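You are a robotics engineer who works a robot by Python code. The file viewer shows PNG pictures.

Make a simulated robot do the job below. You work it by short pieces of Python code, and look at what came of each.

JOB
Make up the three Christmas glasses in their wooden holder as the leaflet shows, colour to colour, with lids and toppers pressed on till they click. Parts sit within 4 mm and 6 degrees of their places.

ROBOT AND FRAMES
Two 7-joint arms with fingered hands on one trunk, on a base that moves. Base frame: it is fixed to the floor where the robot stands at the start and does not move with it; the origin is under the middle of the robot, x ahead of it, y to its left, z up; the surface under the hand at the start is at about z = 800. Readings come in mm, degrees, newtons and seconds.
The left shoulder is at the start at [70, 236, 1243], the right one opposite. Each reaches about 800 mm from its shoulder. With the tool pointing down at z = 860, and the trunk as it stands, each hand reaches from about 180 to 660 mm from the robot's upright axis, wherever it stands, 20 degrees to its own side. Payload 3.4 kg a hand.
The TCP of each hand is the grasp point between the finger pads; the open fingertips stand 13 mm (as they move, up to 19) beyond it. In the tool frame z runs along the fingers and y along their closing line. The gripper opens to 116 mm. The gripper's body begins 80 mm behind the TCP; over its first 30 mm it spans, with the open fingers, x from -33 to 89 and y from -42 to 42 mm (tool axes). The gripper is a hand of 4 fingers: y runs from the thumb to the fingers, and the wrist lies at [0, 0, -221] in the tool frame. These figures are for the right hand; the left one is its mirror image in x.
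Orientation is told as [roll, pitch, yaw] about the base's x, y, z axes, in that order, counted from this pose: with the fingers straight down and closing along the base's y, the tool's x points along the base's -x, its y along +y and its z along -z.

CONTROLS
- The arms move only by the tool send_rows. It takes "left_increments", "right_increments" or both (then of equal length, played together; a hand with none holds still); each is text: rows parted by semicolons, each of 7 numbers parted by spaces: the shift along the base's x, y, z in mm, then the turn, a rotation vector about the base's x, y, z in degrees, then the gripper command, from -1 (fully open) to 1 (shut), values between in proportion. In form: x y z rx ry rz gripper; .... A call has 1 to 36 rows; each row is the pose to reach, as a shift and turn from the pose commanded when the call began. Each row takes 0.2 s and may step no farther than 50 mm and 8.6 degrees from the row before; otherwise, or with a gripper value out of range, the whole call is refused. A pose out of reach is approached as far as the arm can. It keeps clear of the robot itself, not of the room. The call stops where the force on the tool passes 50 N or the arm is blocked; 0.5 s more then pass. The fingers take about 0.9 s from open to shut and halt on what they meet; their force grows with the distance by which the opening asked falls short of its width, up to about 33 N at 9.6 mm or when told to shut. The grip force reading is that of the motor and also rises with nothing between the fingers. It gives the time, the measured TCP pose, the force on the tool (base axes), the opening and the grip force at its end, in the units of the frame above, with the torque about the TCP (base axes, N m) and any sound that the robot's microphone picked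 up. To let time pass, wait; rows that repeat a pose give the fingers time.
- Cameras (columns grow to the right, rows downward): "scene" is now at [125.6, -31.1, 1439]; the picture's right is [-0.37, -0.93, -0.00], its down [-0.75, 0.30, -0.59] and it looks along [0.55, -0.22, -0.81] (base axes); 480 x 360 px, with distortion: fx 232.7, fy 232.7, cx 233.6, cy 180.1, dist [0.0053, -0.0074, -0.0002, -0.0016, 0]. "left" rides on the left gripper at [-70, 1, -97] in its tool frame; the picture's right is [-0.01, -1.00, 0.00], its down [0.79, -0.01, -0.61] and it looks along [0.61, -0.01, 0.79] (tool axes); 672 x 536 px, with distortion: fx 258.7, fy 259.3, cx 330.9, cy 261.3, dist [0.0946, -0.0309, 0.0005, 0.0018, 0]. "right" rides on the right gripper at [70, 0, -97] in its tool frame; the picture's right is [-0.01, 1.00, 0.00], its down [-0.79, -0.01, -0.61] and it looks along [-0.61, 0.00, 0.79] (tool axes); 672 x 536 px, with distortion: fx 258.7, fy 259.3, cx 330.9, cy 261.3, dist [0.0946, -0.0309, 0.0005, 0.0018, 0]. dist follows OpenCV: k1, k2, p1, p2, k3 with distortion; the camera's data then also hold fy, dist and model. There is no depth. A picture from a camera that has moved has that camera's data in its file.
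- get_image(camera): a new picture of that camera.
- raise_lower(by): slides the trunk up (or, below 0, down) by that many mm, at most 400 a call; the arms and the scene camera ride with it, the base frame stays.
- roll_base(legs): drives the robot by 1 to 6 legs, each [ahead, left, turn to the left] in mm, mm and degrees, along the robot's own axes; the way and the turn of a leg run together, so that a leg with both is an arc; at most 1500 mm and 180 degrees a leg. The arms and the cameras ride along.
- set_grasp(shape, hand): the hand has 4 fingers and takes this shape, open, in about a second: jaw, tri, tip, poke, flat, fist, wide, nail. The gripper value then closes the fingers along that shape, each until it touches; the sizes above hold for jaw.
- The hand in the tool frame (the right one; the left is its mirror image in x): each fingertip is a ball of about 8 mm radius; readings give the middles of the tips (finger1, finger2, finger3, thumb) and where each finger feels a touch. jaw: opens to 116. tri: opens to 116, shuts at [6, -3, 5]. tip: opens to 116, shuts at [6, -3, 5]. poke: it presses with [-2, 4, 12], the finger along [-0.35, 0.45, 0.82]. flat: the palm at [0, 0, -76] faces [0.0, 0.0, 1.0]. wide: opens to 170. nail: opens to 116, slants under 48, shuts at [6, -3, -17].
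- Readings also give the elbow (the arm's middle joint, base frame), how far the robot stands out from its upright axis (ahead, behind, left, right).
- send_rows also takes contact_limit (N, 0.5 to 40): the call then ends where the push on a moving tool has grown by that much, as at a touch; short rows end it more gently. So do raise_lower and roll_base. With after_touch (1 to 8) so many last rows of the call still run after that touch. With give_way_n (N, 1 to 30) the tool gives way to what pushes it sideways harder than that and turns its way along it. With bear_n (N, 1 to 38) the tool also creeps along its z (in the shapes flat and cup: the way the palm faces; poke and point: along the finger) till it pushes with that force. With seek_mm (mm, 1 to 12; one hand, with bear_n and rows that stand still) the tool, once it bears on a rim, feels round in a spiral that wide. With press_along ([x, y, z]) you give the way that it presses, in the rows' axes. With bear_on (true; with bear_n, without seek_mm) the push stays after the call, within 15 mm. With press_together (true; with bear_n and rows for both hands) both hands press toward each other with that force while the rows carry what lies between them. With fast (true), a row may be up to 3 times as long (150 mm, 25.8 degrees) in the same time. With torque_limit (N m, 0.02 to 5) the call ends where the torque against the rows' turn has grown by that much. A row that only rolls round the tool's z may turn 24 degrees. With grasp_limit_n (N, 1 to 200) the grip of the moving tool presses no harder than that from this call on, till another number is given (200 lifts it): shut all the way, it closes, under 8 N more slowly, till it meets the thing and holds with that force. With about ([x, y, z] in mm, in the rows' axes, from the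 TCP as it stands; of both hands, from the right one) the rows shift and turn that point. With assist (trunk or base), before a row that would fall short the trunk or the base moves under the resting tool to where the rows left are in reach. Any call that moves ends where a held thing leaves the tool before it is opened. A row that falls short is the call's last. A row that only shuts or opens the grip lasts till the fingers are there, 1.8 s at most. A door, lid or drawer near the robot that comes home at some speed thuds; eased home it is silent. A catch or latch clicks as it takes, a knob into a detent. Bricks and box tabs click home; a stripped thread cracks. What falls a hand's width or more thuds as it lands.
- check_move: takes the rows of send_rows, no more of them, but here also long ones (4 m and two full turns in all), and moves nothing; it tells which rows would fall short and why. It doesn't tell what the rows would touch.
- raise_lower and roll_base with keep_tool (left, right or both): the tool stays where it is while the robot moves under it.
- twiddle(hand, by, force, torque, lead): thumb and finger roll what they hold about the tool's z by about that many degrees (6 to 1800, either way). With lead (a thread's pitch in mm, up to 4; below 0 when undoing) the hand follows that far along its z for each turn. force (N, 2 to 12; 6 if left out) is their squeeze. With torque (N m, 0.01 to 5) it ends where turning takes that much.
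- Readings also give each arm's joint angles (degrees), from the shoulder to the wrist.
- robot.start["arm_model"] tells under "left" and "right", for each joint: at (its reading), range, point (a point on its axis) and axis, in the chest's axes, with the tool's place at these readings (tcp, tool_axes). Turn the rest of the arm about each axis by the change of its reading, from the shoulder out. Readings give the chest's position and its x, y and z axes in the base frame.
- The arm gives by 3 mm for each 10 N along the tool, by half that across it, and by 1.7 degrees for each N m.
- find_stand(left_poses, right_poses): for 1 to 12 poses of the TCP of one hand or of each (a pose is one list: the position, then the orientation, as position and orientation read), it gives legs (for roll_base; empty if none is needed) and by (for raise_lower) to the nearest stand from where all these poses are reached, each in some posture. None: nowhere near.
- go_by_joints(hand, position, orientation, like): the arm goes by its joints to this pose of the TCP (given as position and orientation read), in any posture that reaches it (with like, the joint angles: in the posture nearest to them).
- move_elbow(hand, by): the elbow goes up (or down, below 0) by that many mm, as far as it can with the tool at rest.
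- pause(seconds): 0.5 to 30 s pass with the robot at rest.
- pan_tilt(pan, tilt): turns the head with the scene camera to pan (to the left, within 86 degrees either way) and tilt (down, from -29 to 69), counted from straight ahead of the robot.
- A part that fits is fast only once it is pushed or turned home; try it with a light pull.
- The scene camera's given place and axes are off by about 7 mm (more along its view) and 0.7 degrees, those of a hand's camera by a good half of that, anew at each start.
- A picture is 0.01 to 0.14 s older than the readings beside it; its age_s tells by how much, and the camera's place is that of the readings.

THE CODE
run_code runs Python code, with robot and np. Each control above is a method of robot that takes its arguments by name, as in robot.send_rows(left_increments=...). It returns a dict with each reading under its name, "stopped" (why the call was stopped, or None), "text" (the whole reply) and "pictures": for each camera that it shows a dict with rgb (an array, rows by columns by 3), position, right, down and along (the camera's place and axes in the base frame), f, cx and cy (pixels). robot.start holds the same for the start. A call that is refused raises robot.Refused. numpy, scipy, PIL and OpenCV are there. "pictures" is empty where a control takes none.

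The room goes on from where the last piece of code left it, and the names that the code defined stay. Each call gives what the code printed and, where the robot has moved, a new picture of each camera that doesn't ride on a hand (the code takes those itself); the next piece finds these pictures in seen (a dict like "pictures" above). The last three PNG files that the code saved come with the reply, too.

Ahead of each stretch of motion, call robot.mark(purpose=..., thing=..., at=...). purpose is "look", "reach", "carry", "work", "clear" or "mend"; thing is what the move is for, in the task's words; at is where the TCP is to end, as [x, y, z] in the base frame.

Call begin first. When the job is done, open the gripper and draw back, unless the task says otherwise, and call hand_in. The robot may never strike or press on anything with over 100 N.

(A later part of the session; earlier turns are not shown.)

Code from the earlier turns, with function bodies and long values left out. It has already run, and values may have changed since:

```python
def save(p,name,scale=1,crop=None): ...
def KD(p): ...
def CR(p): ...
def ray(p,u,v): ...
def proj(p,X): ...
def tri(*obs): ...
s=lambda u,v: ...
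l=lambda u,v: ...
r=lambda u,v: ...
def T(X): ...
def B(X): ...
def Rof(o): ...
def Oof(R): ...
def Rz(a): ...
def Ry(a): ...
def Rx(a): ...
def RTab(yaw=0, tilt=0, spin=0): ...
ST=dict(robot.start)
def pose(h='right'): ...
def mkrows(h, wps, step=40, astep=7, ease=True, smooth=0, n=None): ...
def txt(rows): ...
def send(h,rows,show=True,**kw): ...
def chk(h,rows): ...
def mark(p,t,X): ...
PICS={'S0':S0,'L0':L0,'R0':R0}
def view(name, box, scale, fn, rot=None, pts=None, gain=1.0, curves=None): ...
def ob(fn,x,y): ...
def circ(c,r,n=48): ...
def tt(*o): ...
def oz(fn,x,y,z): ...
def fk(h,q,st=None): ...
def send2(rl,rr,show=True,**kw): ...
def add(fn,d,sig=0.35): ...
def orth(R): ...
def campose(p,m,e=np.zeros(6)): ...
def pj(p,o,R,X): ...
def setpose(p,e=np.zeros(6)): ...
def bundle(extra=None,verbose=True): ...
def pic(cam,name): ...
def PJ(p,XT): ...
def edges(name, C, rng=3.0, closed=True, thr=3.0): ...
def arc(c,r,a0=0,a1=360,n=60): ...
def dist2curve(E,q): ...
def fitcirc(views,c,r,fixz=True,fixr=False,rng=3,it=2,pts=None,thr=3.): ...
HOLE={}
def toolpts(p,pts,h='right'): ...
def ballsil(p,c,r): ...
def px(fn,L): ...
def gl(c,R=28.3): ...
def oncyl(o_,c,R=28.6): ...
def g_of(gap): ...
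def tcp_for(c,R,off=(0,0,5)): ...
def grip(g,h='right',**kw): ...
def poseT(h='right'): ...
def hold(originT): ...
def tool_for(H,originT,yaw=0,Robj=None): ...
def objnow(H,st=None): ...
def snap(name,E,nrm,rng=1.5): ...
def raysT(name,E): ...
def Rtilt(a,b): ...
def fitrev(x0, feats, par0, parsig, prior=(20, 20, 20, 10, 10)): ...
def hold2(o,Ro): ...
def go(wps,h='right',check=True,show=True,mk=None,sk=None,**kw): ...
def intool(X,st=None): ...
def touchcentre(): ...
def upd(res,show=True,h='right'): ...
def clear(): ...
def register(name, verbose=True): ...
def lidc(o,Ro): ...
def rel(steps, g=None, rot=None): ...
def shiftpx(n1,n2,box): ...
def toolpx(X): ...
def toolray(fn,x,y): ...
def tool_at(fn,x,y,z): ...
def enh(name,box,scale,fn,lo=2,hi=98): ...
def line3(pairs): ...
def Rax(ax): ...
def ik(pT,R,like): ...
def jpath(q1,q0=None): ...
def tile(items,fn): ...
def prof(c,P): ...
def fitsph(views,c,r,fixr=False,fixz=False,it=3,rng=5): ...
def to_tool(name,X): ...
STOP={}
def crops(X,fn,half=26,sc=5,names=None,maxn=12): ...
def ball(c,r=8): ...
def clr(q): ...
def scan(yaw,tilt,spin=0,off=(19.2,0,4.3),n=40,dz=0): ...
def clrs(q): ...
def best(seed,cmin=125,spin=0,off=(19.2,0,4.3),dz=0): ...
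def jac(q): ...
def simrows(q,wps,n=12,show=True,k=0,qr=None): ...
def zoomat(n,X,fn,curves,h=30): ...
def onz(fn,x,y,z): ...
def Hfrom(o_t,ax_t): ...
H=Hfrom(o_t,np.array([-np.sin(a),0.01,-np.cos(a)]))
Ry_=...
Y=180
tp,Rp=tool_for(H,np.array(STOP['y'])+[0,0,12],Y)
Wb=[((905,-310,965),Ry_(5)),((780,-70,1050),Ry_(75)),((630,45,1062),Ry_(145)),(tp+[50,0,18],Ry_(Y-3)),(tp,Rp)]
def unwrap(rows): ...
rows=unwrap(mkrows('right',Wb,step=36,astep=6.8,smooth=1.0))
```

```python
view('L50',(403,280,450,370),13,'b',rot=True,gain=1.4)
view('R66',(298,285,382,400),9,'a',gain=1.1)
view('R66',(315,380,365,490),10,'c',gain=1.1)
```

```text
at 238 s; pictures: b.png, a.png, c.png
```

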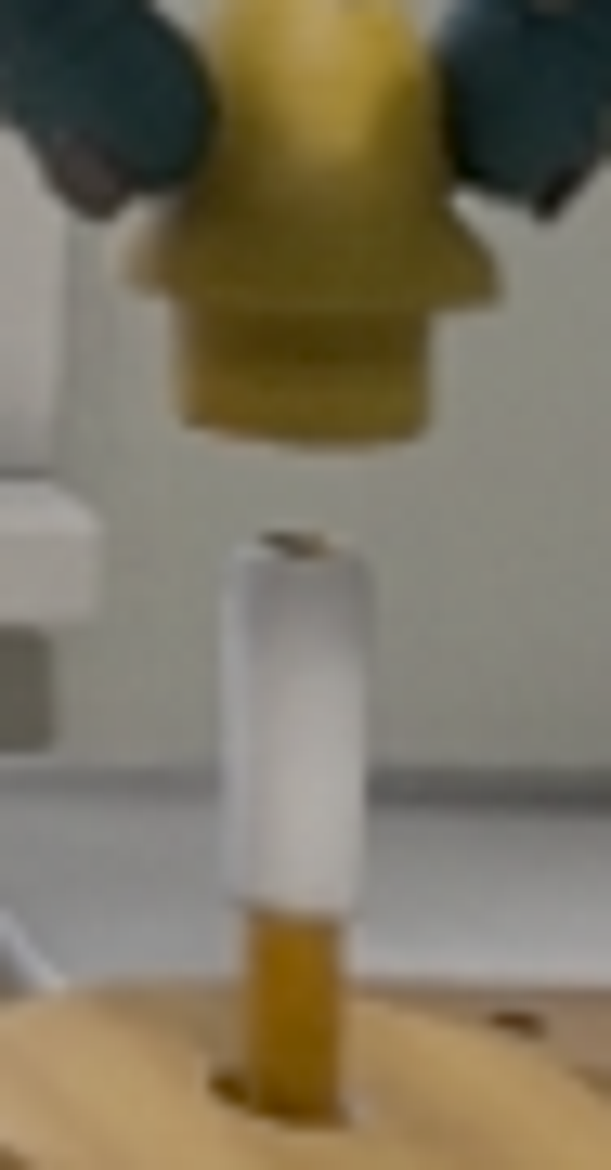

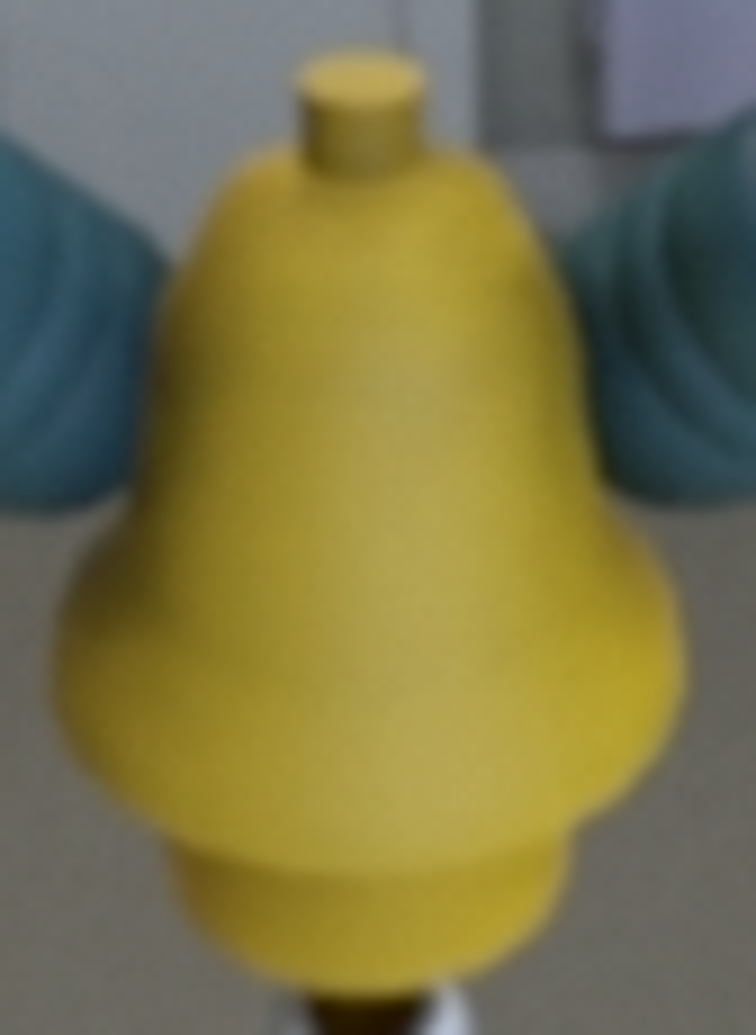

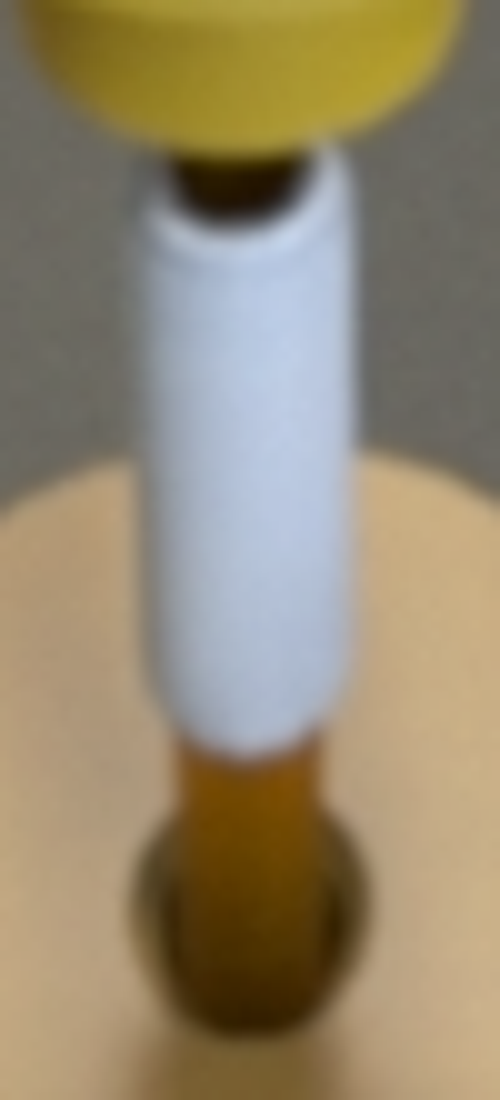

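```python
Ls=px('b',[(174,335),(174,370),(176,405),(433,340),(432,375),(431,410)])
Lm=px('b',[(195,430),(245,440),(300,447),(360,449),(410,442)])
Lr=px('b',[(122,280),(150,294),(230,307),(310,313),(400,313),(470,308),(503,298)])
R1=px('a',[(66,600),(50,672),(76,752),(160,831),(260,868),(368,878),(470,866),(575,825),(660,745),(688,665),(670,592)])
R2=px('a',[(169,880),(192,935),(270,982),(370,998),(470,980),(548,925),(571,868)])
R3=px('a',[(296,80),(315,57),(361,49),(408,57),(428,78),(405,101),(361,108),(318,102)])
o,_=objnow(H)
xt=fitrev([*o,0,0],[('s',Ls,lambda p:p[2]),('c',Lm,lambda p:(0,p[2])),('c',Lr,lambda p:(p[0],p[1])),('c',R1,lambda p:(p[0],p[1])),('c',R2,lambda p:(0,p[2])),('c',R3,lambda p:(p[3],p[4]))],[12,16,10.05,43,3],[.3,.3,.3,.6,.3])
Ss=px('b',[(221,620),(220,700),(220,800),(221,870),(373,620),(371,700),(367,800),(363,870)])
Sg=px('b',[(247,950),(247,1030),(346,950),(343,1030)])
St=px('b',[(298,545)])
Sr=px('c',[(135,260),(136,380),(139,500),(144,640),(357,250),(358,380),(358,500),(355,640)])
Sg2=px('c',[(176,790),(180,900),(324,780),(323,900)])
Sh=px('c',[(168,170),(178,200),(205,219),(238,225),(272,217),(300,195),(314,162)])
Sb=px('c',[(152,685),(180,738),(215,762),(248,767),(285,758),(320,730),(348,680)])
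xs=fitrev([*STOP['y'],0,0],[('s',Ss,lambda p:p[0]),('s',Sg,lambda p:p[1]),('p',St,lambda p:0),('s',Sr,lambda p:p[0]),('s',Sg2,lambda p:p[1]),('c',Sh,lambda p:(0,p[2])),('c',Sb,lambda p:(p[3],p[0]))],[5.7,3.7,3.3,-30],[.3,.3,.6,3],prior=(3,3,3,1,1))
print('straw - socket',xs[:3]-xt[:3],o)
```

```text
fit [430.28  43.59 995.47  -0.32  -0.14  12.06  16.23  10.52  43.46   3.24] sd [0.4  0.1  0.18 0.23 0.7  0.17 0.1  0.16 0.23 0.11] rms 0.35
fit [430.82  43.47 985.67  -0.18  -0.57   5.43   3.79   3.46 -29.75] sd [0.49 0.08 0.51 0.17 0.87 0.06 0.09 0.13 0.54] rms 0.34
straw - socket [ 0.54 -0.11 -9.79] [431.2   44.54 997.94]
at 238 s; pictures: none, as the robot has not moved
```

```python
p,R=poseT();d=np.array([0.4,-0.1,0])
mark('carry','yellow bell topper',p+d+[0,0,-7.5])
send('right',rel([d+[0,0,-4],d+[0,0,-7.5]]))
pic('right','R67');pic('left','L51');register('L51');register('R67')
view('L51',(403,280,450,370),13,'b',rot=True,gain=1.4)
view('R67',(305,360,375,480),9,'c',gain=1.1)
```

```text
t 238.5 stopped: None
  right T [ 414.5   46.1 1029.5] ori [0.7, -34.2, 158.1] F [-0.4, 0.1, -0.5] Tq [0.02, 0.02, -0.03] gap 11.7 grip 9.6
  joints [92.7, 94.9, -98.4, 120.2, -59.7, 76.4, 12.6] elbowT [ 602. -252. 1240.]
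   right_touch : [[19.7, 12.0, 4.6], None, None, [20.2, -10.4, 4.7]]
   right joints allow a turn about the tool's z of : [160.0, -180.0]
reg L51 [-0.03 -0.1   0.75  0.06 -0.08 -0.05]
reg R67 [ 0.06 -0.06 -0.    0.01  0.03 -0.03]
at 238 s; pictures: scene, b.png, c.png
```

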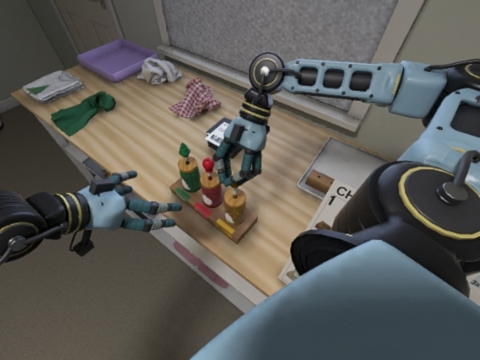

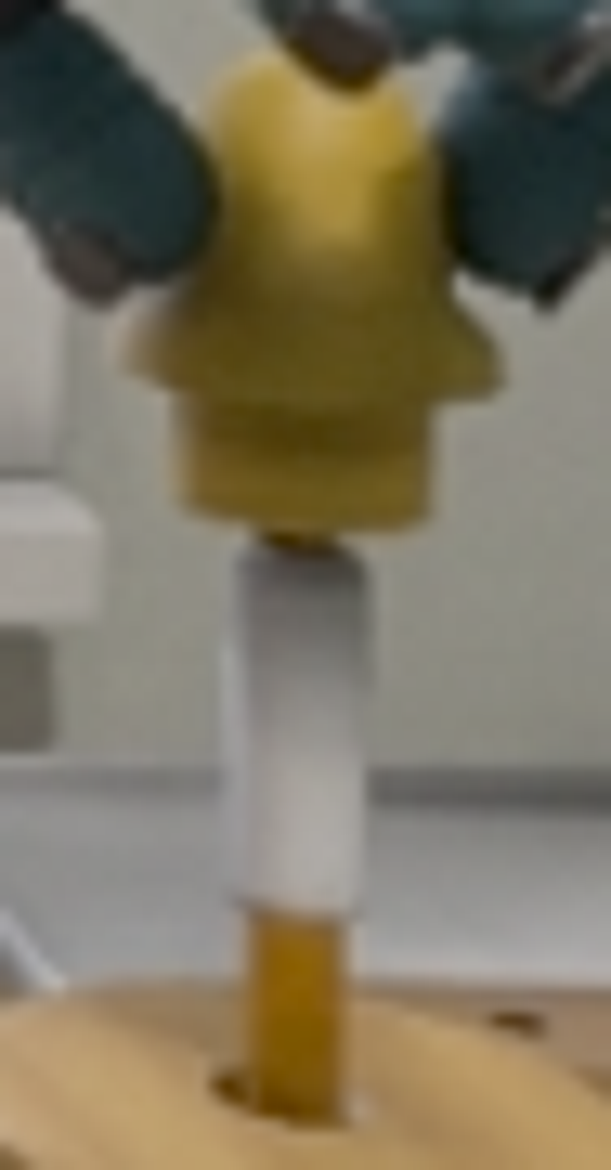

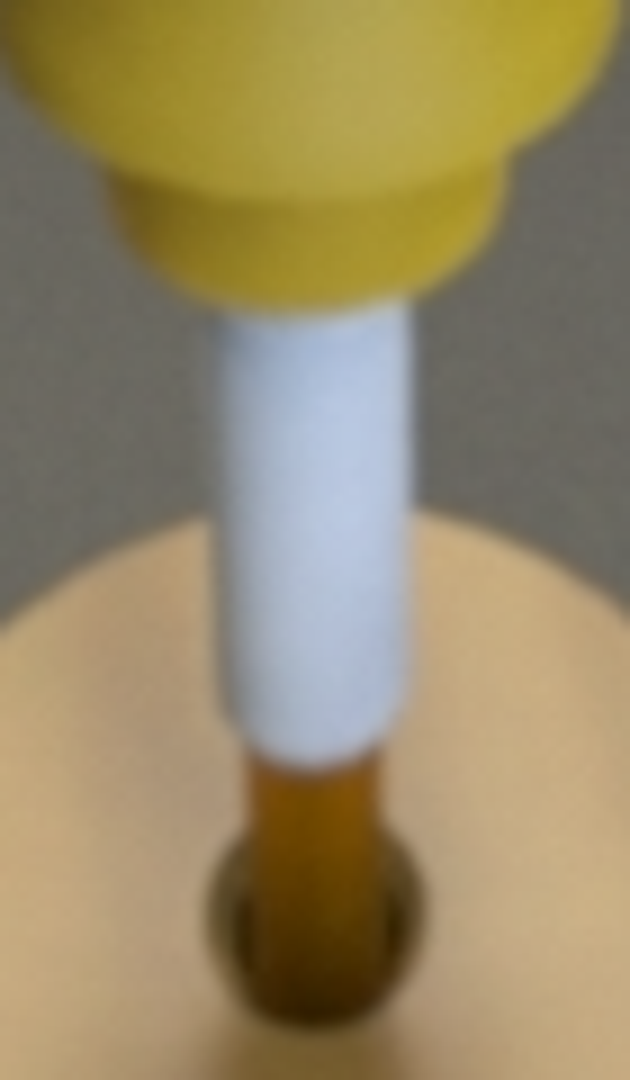

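```python
p,R=poseT();mark('work','yellow bell topper',p+[0,0.3,-15])
send('right',rel([(0,0.3,-z) for z in(3,6,9,11,13,14.5,16,17.5,19,20.5)]),contact_limit=7)
pic('right','R68');pic('left','L52')
view('L52',(403,285,450,375),13,'b',rot=True,gain=1.4)
view('R68',(290,285,390,470),6,'c',gain=1.1)
```

```text
t 241.1 stopped: stopped in row 10 (right hand): the force on the tool changed by as much as was asked; the commanded pose now lies on the row's line, as far along as the tool got
  right T [ 415.4   45.2 1014.4] ori [0.6, -34.0, 158.0] F [0.1, 0.3, 2.2] Tq [-0.01, -0.02, -0.01] gap 11.9 grip 9.5
  joints [90.9, 94.6, -99.4, 119.8, -60.7, 74.2, 11.2] elbowT [ 602. -253. 1242.]
   right_touch : [[21.1, 12.0, 4.7], None, None, [19.9, -10.0, 5.3]]
   right joints allow a turn about the tool's z of : [160.0, -180.0]
   heard : snap
   stopped in row 10 (right hand) : the force on the tool changed by as much as was asked; the commanded pose now lies on the row's line, as far along as the tool got
at 241 s; pictures: scene, b.png, c.png
```

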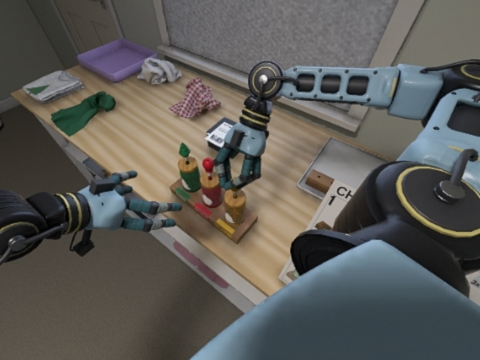

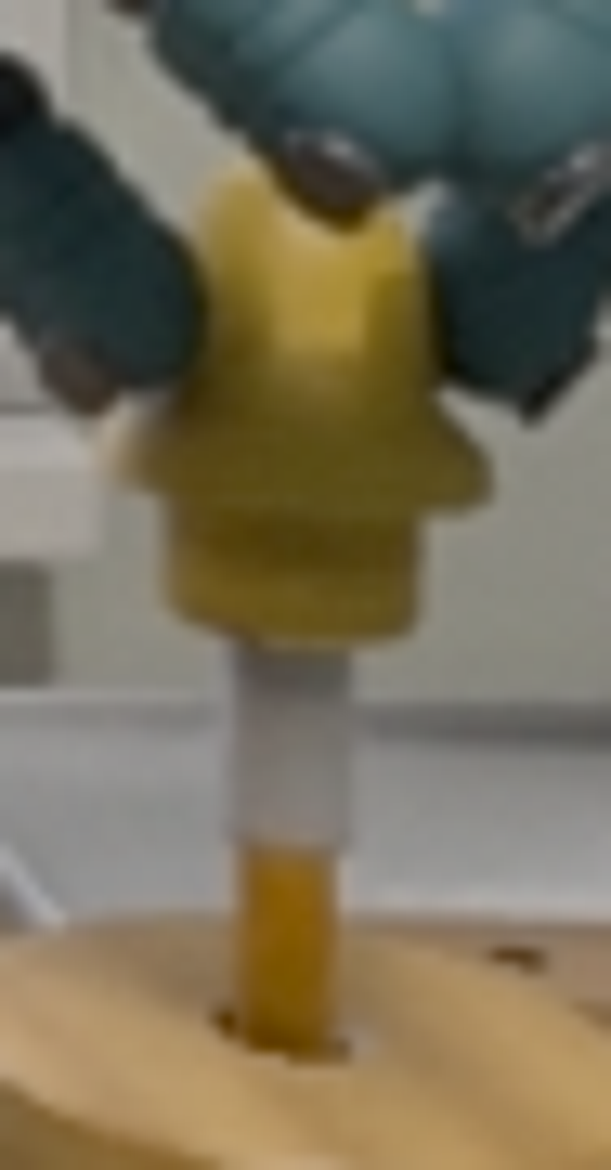

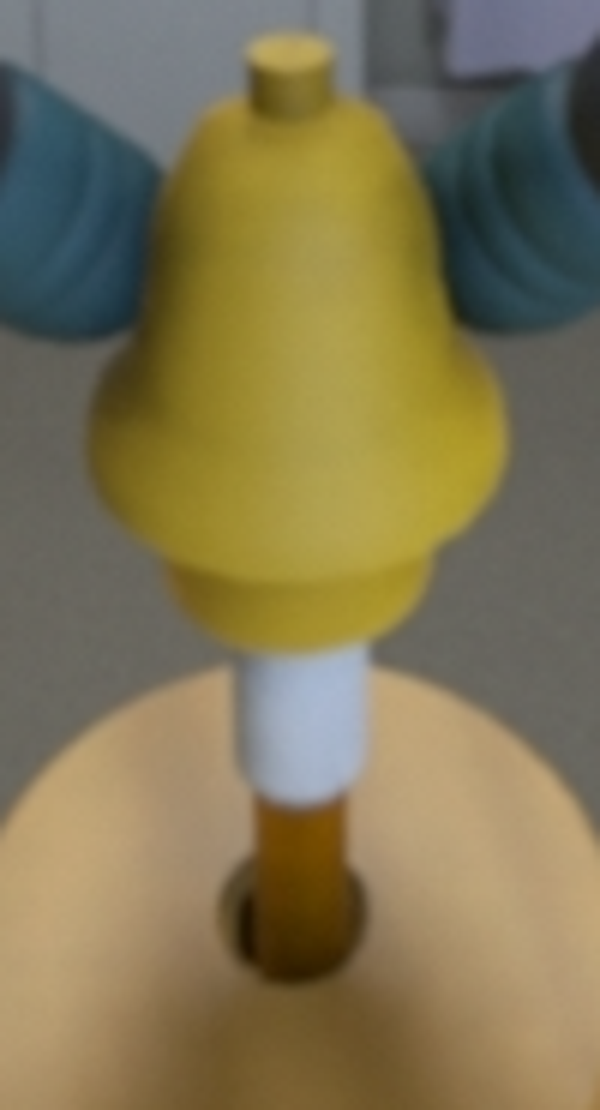

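```python
p,R=poseT();mark('work','yellow bell topper',p+[0,0,5])
send('right',rel([(0,0,2.5),(0,0,5)]))
pic('left','L53');pic('right','R69');view('L53',(403,285,450,375),13,'b',rot=True,gain=1.4)
print('sleeve edge',shiftpx('L52','L53',(420,345,431,355)),'socket',shiftpx('L52','L53',(417,328,434,339)))
print('in hand: sleeve edge',shiftpx('R68','R69',(332,410,349,426)),'bell',shiftpx('R68','R69',(320,372,360,398)))
```

```text
t 241.8 stopped: None
  right T [ 416.    44.4 1018.8] ori [0.5, -34.0, 158.2] F [-0.5, -0.6, -0.8] Tq [-0.01, 0.0, -0.03] gap 11.8 grip 10.1
  joints [91.1, 94.8, -98.9, 120.2, -60.5, 74.7, 11.6] elbowT [ 603. -252. 1239.]
   right_touch : [[20.0, 12.2, 5.3], None, None, [20.1, -10.1, 5.3]]
   right joints allow a turn about the tool's z of : [160.0, -180.0]
sleeve edge (np.float64(1.0), np.float64(-3.2), 0.96) socket (np.float64(1.1999999999999993), np.float64(-3.0), 0.96)
in hand: sleeve edge (np.float64(-0.40000000000000036), np.float64(2.0), 1.0) bell (np.float64(-0.5999999999999996), np.float64(1.1999999999999993), 0.96)
at 242 s; pictures: scene, b.png
```

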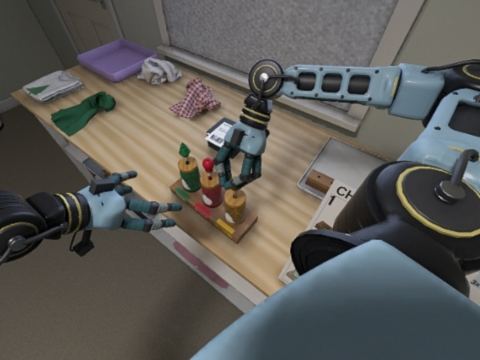

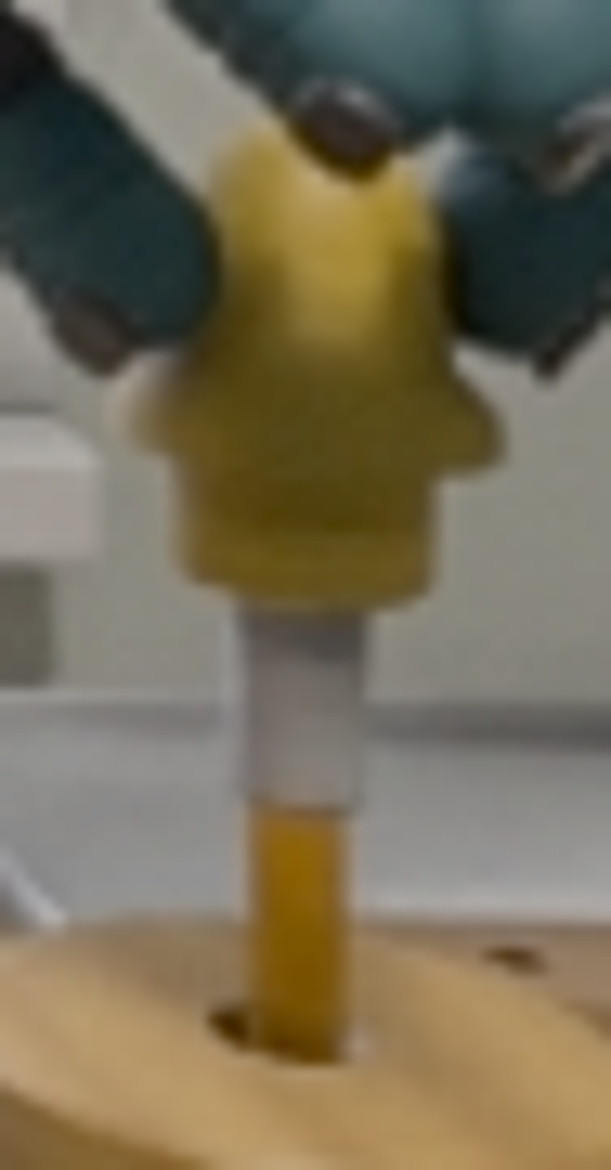

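```python
p,R=poseT();d=np.array([0,0.6,-3.6])
mark('clear','yellow bell topper',p+[110,0,95])
rows=np.vstack([rel([d*.6,d]),rel([d],g=g_of(42)),rel([d+[2,0,8],d+[8,0,26],d+[20,0,48]],g=g_of(42)),rel([(42,0,66)],g=-.1),rel([(70,0,81)],g=-.5),rel([(96,0,91)],g=-.9),rel([(110,0,95)],g=-1)])
print(robot.check_move(right_increments=txt(rows))['text'][:60])
send('right',rows);clear()
pic('left','L54');pic('right','R70');register('L54');register('R70')
view('L54',(170,250,500,536),3.2,'b',rot=True,gain=1.3);view('R70',None,1.5,'a',gain=1.2)
```

```text
every row is in reach
right fingertips at the last pose, as 
t 245.2 stopped: None
  right T [ 525.3   45.7 1114.2] ori [1.0, -34.1, 157.8] F [-0.1, -0.2, -0.1] Tq [0.01, 0.0, 0.0] gap 115.4 grip 0.1
  joints [95.9, 95.0, -86.1, 99.7, -54.4, 100.0, 3.7] elbowT [ 602. -251. 1250.]
   right joints allow a turn about the tool's z of : [170.0, -170.0]
  axis to leaflet top (upper arm, forearm, hand) [180. 196. 192.]
reg L54 [ 0.   -0.08  0.84  0.06 -0.07 -0.05]
reg R70 [-0.96 -1.8   0.19 -0.   -0.06  0.02]
at 245 s; pictures: scene, b.png, a.png
```

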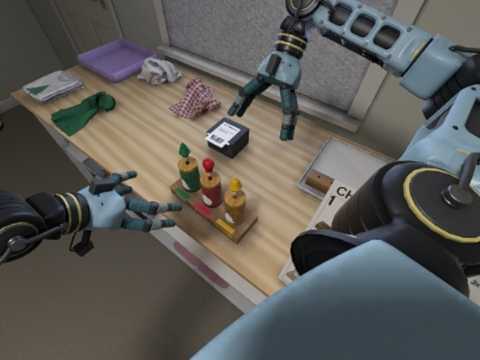

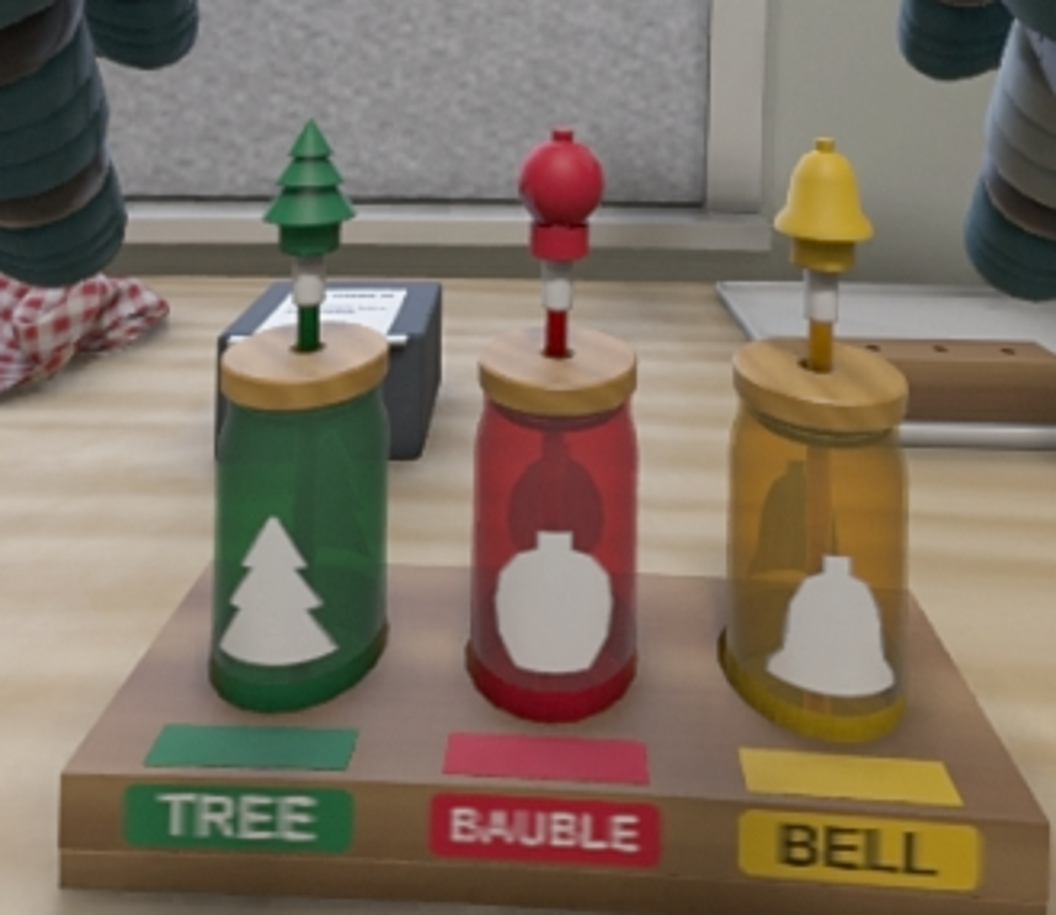

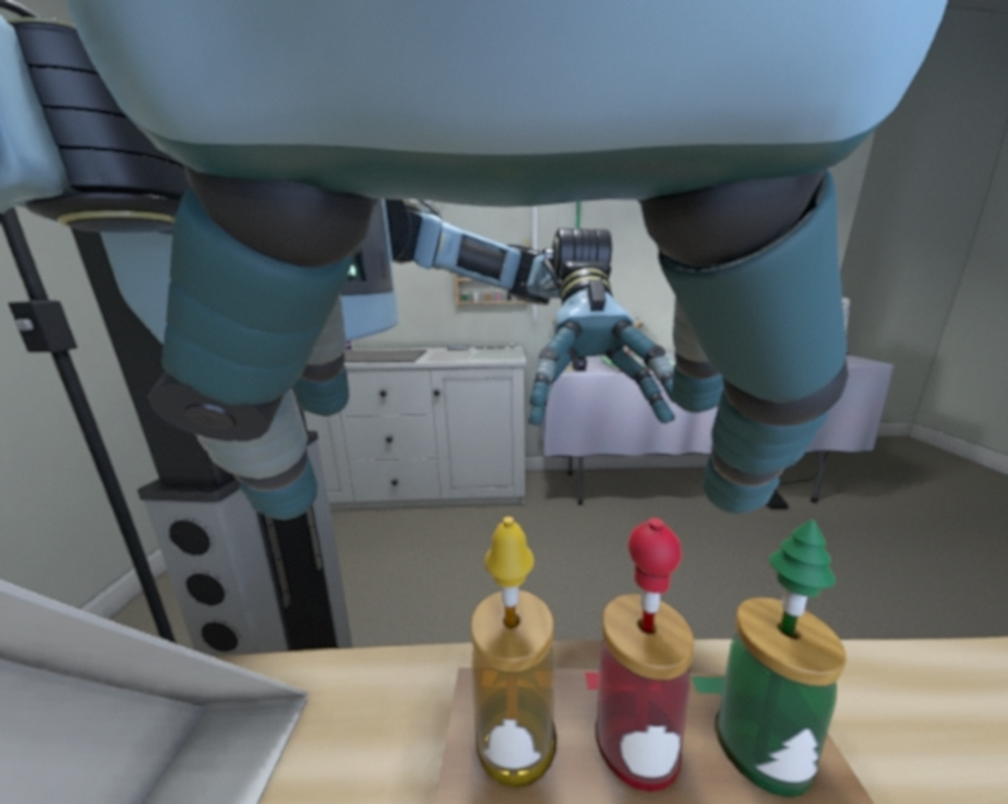

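```python
cur=[]
for k in 'gry':
    h=np.array(HOLE[k][:2],float)
    cur+=[np.array([[*h,z] for z in(938,1022)]),circ((*h,938.3),32.5),circ((*h,973.3),10)]
view('L54',(220,275,475,405),4.6,'b',rot=True,gain=1.3,curves=cur)
view('R70',(300,335,575,535),4.4,'a',gain=1.2,curves=cur)
view('S0',None,2.4,'c',rot=False)
```

```text
at 245 s; pictures: b.png, a.png, c.png
```

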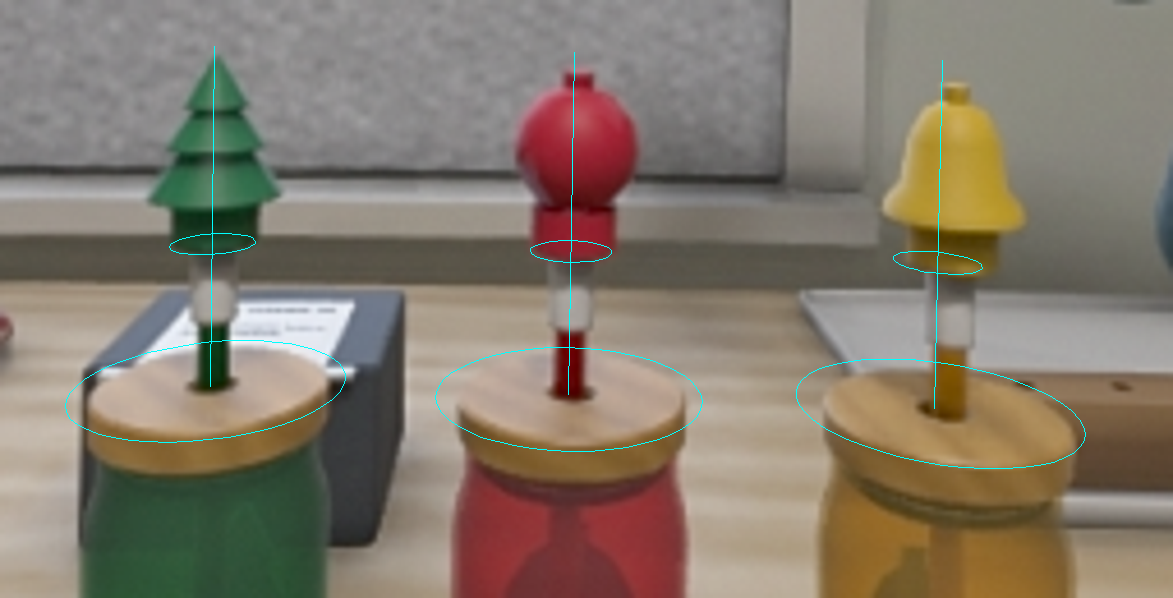

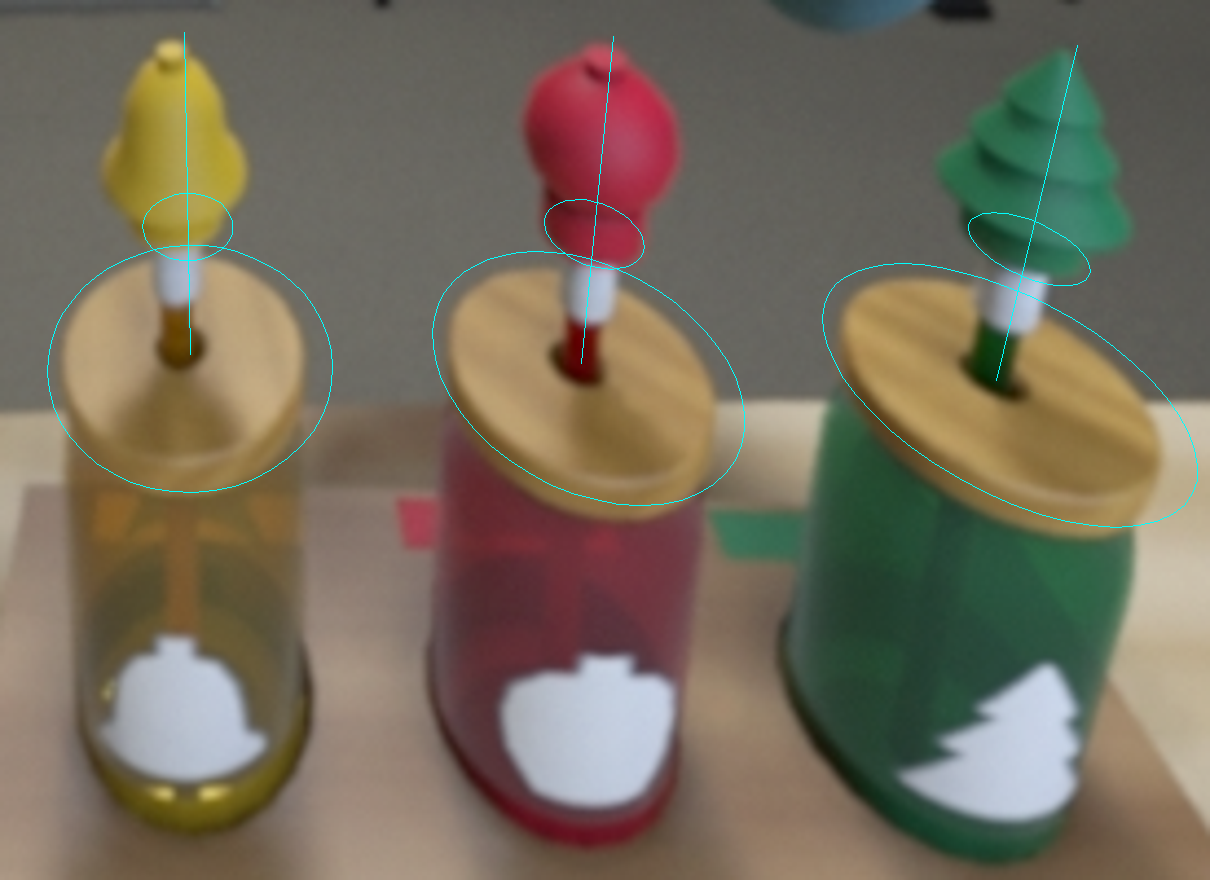

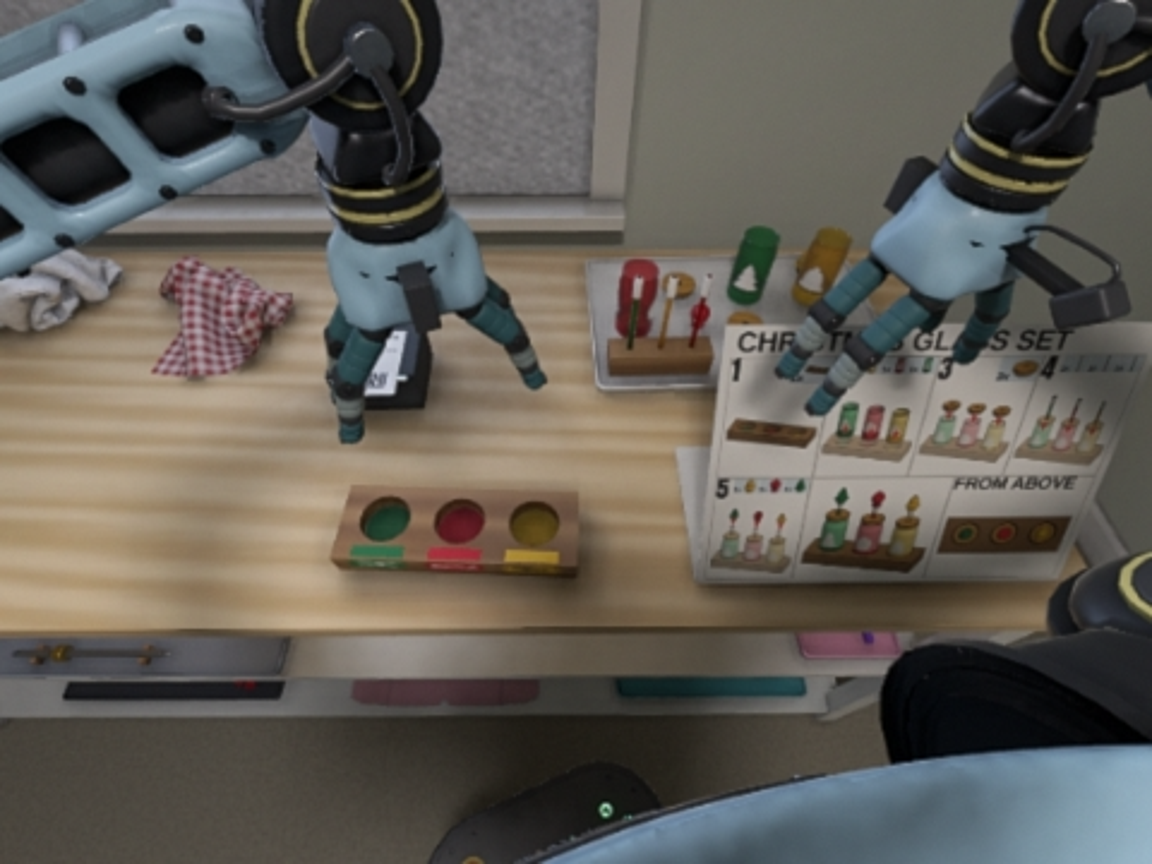

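```python
view('L54',(392,288,462,392),11,'b',rot=True,gain=1.3)
view('R70',(305,338,378,455),10,'a',gain=1.2)
view('R70',(300,440,385,535),11,'c',gain=1.5)
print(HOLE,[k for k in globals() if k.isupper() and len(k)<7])
```

```text
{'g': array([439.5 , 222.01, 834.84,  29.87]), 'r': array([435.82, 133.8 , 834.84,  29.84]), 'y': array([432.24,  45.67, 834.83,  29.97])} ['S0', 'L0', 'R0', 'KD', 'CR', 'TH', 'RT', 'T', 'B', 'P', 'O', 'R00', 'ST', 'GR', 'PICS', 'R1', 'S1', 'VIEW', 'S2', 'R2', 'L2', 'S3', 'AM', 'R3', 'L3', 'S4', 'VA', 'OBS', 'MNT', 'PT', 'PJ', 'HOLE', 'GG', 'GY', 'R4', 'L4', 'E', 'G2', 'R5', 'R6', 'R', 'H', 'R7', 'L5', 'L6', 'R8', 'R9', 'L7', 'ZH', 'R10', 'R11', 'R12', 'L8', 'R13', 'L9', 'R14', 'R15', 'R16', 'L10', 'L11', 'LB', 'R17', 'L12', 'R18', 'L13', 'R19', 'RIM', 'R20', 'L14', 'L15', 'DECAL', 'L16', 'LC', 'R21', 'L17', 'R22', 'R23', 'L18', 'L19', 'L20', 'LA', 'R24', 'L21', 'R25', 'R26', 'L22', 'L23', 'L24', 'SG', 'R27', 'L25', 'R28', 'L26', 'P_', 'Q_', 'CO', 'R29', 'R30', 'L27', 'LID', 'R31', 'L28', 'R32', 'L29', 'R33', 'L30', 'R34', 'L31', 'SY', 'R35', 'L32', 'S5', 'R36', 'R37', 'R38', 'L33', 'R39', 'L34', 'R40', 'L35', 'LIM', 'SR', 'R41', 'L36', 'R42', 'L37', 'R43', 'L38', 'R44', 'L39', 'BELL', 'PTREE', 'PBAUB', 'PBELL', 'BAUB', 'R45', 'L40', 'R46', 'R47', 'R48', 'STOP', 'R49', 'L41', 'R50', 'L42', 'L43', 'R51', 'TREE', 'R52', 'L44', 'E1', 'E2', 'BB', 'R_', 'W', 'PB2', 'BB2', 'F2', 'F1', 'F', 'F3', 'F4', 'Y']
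at 245 s; pictures: b.png, a.png, c.png
```

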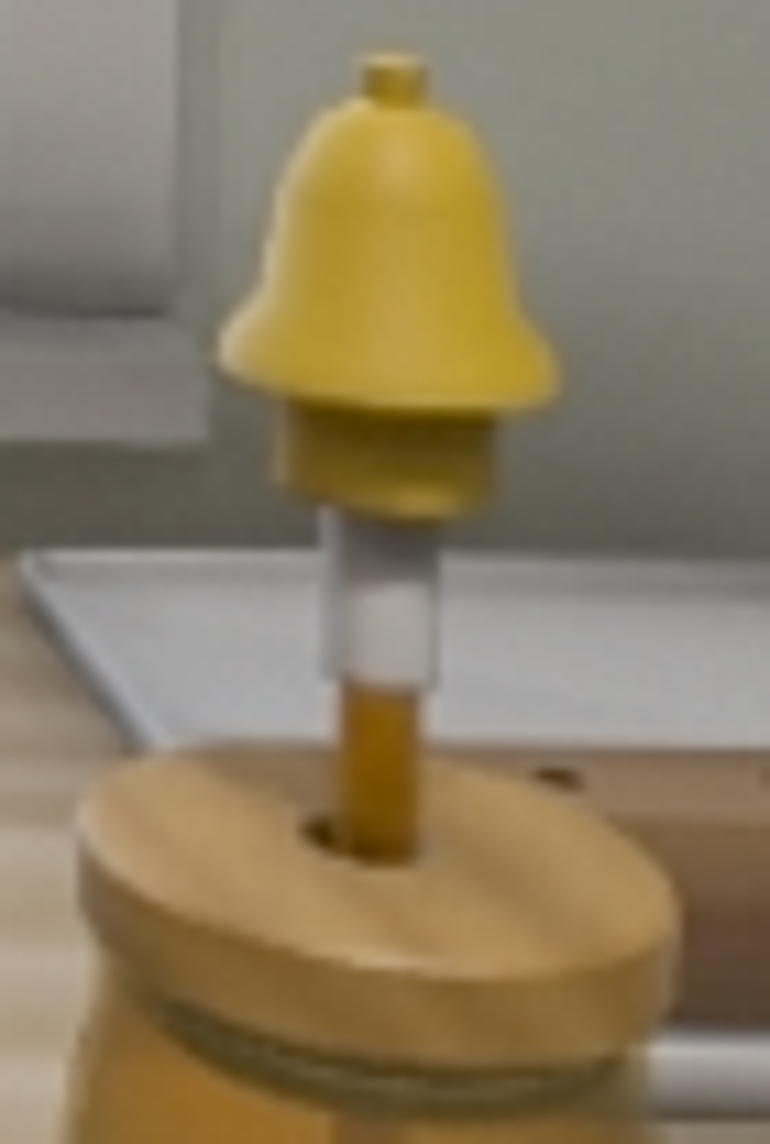

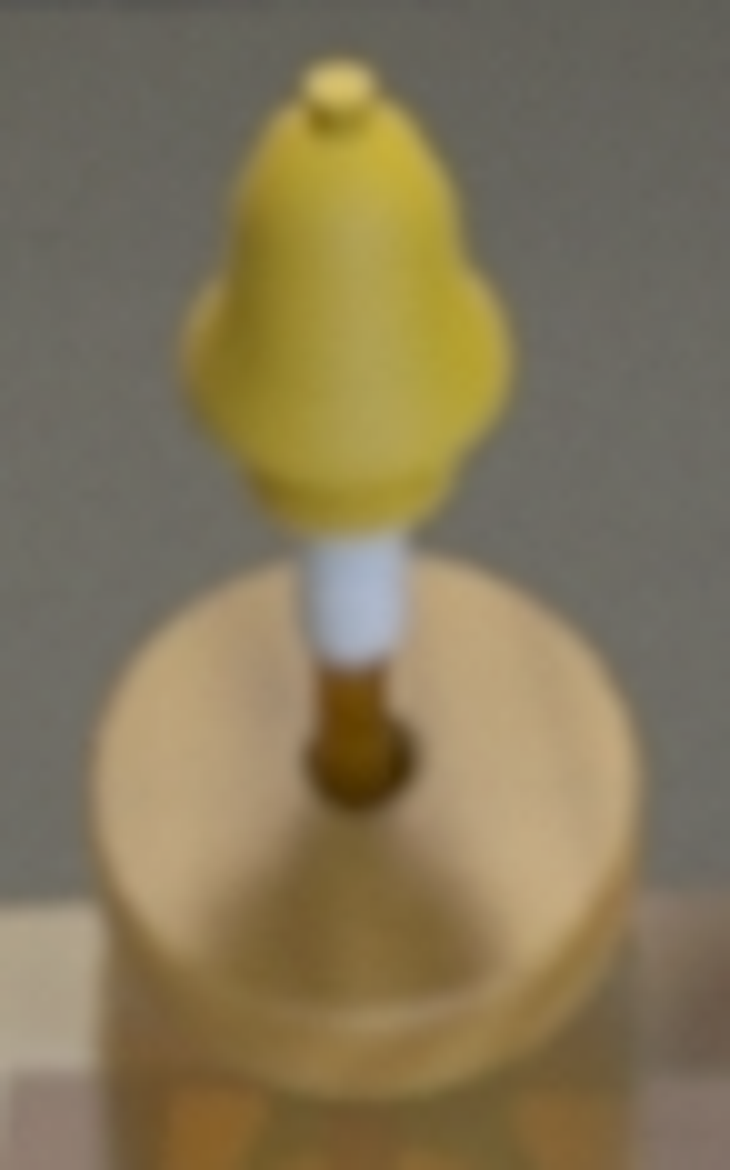

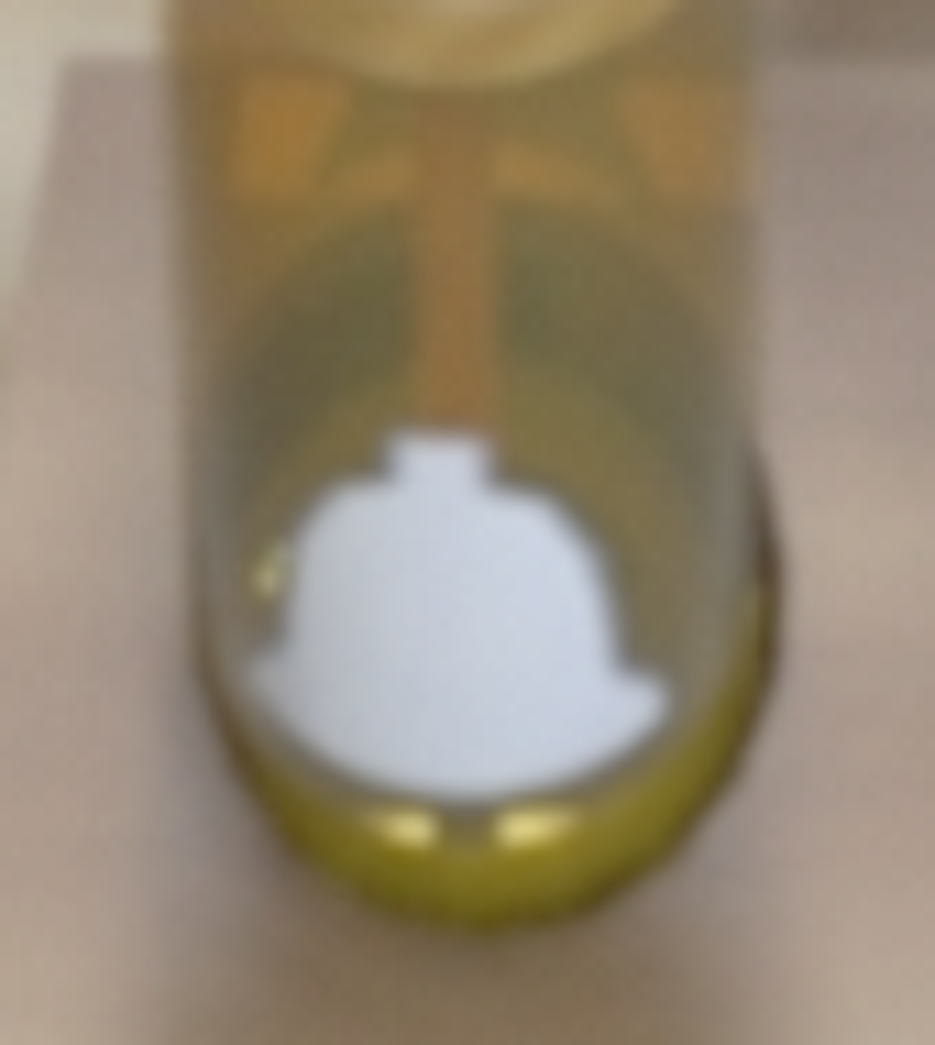

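```python
Ls=px('b',[(279,430),(277,470),(497,440),(495,480)])
Lm=px('b',[(295,497),(350,511),(410,520),(470,516)])
Lr=px('b',[(218,362),(245,385),(310,402),(390,411),(470,414),(530,409),(562,388)])
Lk=px('b',[(395,58)])
R1=px('a',[(195,300),(181,360),(198,420),(250,468),(300,487),(350,492),(400,485),(455,462),(500,412),(515,355),(498,295)])
R2=px('a',[(252,485),(285,520),(350,540),(415,520),(450,482)])
Rk=px('a',[(340,86)])
Ss=px('b',[(321,560),(321,650),(440,560),(438,650)]);Sg=px('b',[(338,720),(337,800),(420,720),(418,820)])
Sr=px('a',[(301,560),(304,620),(412,560),(408,620)]);Sg2=px('a',[(317,690),(389,690)]);Sg3=px('c',[(416,150),(419,300),(494,150),(495,300)])
xt=fitrev([*HOLE['y'][:2],973.5,0,0],[('s',Ls,lambda p:p[2]),('c',Lm,lambda p:(0,p[2])),('c',Lr,lambda p:(p[0],p[1])),('p',Lk,lambda p:p[3]),('c',R1,lambda p:(p[0],p[1])),('c',R2,lambda p:(0,p[2])),('p',Rk,lambda p:p[3]),('s',Ss,lambda p:p[4]),('s',Sr,lambda p:p[4]),('s',Sg,lambda p:p[5]),('s',Sg2,lambda p:p[5]),('s',Sg3,lambda p:p[5])],[12,16,10.1,43,5.5,3.8],[.3,.3,.3,.6,.3,.3])
Rr=Rtilt(xt[3],xt[4]);h=HOLE['y'][:2]
for z in(43,20,0,-35,-90,-150): print(z,(xt[:3]+Rr[:,2]*z)[:2]-h,np.linalg.norm((xt[:3]+Rr[:,2]*z)[:2]-h).round(1))
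Ll=px('b',[(76,820),(100,775),(160,748),(250,741),(450,759),(560,800),(650,860),(683,920),(650,960),(560,977),(450,974),(330,955),(200,915),(110,868)])
Rl=px('a',[(90,790),(115,690),(190,605),(280,560),(450,556),(545,605),(615,685),(646,780),(625,875),(560,960),(470,1012),(370,1028),(270,1010),(180,955),(115,875)])
xl=fitrev([*h,938,0,0],[('c',Ll,lambda p:(0,p[0])),('c',Rl,lambda p:(0,p[0]))],[28],[2],prior=(20,20,20,1,1));print('lid',xl[:2]-h)
Rw=px('c',[(756,455),(778,530),(785,600),(772,690),(730,785),(660,865),(575,915),(490,931),(400,917),(315,865),(245,785),(203,690),(193,620)])
xw=fitrev([*h,834.8,0,0],[('c',Rw,lambda p:(0,p[0]))],[29.9],[.3],prior=(20,20,.3,.1,.1));print('well',xw[:2]-h)
```

```text
fit [429.42  43.17 973.4   -0.03   0.76  11.7   16.37  10.03  42.97   5.44   3.78] sd [0.31 0.1  0.19 0.12 0.59 0.23 0.18 0.16 0.35 0.15 0.13] rms 0.3
43 [-2.25 -2.48] 3.3
20 [-2.55 -2.49] 3.6
0 [-2.82 -2.5 ] 3.8
-35 [-3.28 -2.52] 4.1
-90 [-4.01 -2.55] 4.8
-150 [-4.81 -2.58] 5.5
fit [430.11  44.15 937.66   0.19  -0.26  28.21] sd [0.2  0.16 0.14 0.45 0.32 0.13] rms 0.37
lid [-2.13 -1.52]
fit [431.49  45.52 834.79  -0.    -0.    29.78] sd [0.32 0.16 0.3  0.1  0.1  0.18] rms 0.11
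well [-0.75 -0.15]
at 245 s; pictures: none, as the robot has not moved
```

```python
cur=[np.array([[*HOLE[k][:2],z] for z in(815,860,900,938,1022)]) for k in 'gry']
view('L54',(385,360,465,495),8,'b',rot=True,gain=1.6)
view('L54',(225,340,465,495),5,'a',rot=True,gain=1.9,curves=cur)
print(T(PICS['L54']['position']))
```

```text
[ 145.89  139.39 1049.94]
at 245 s; pictures: b.png, a.png
```

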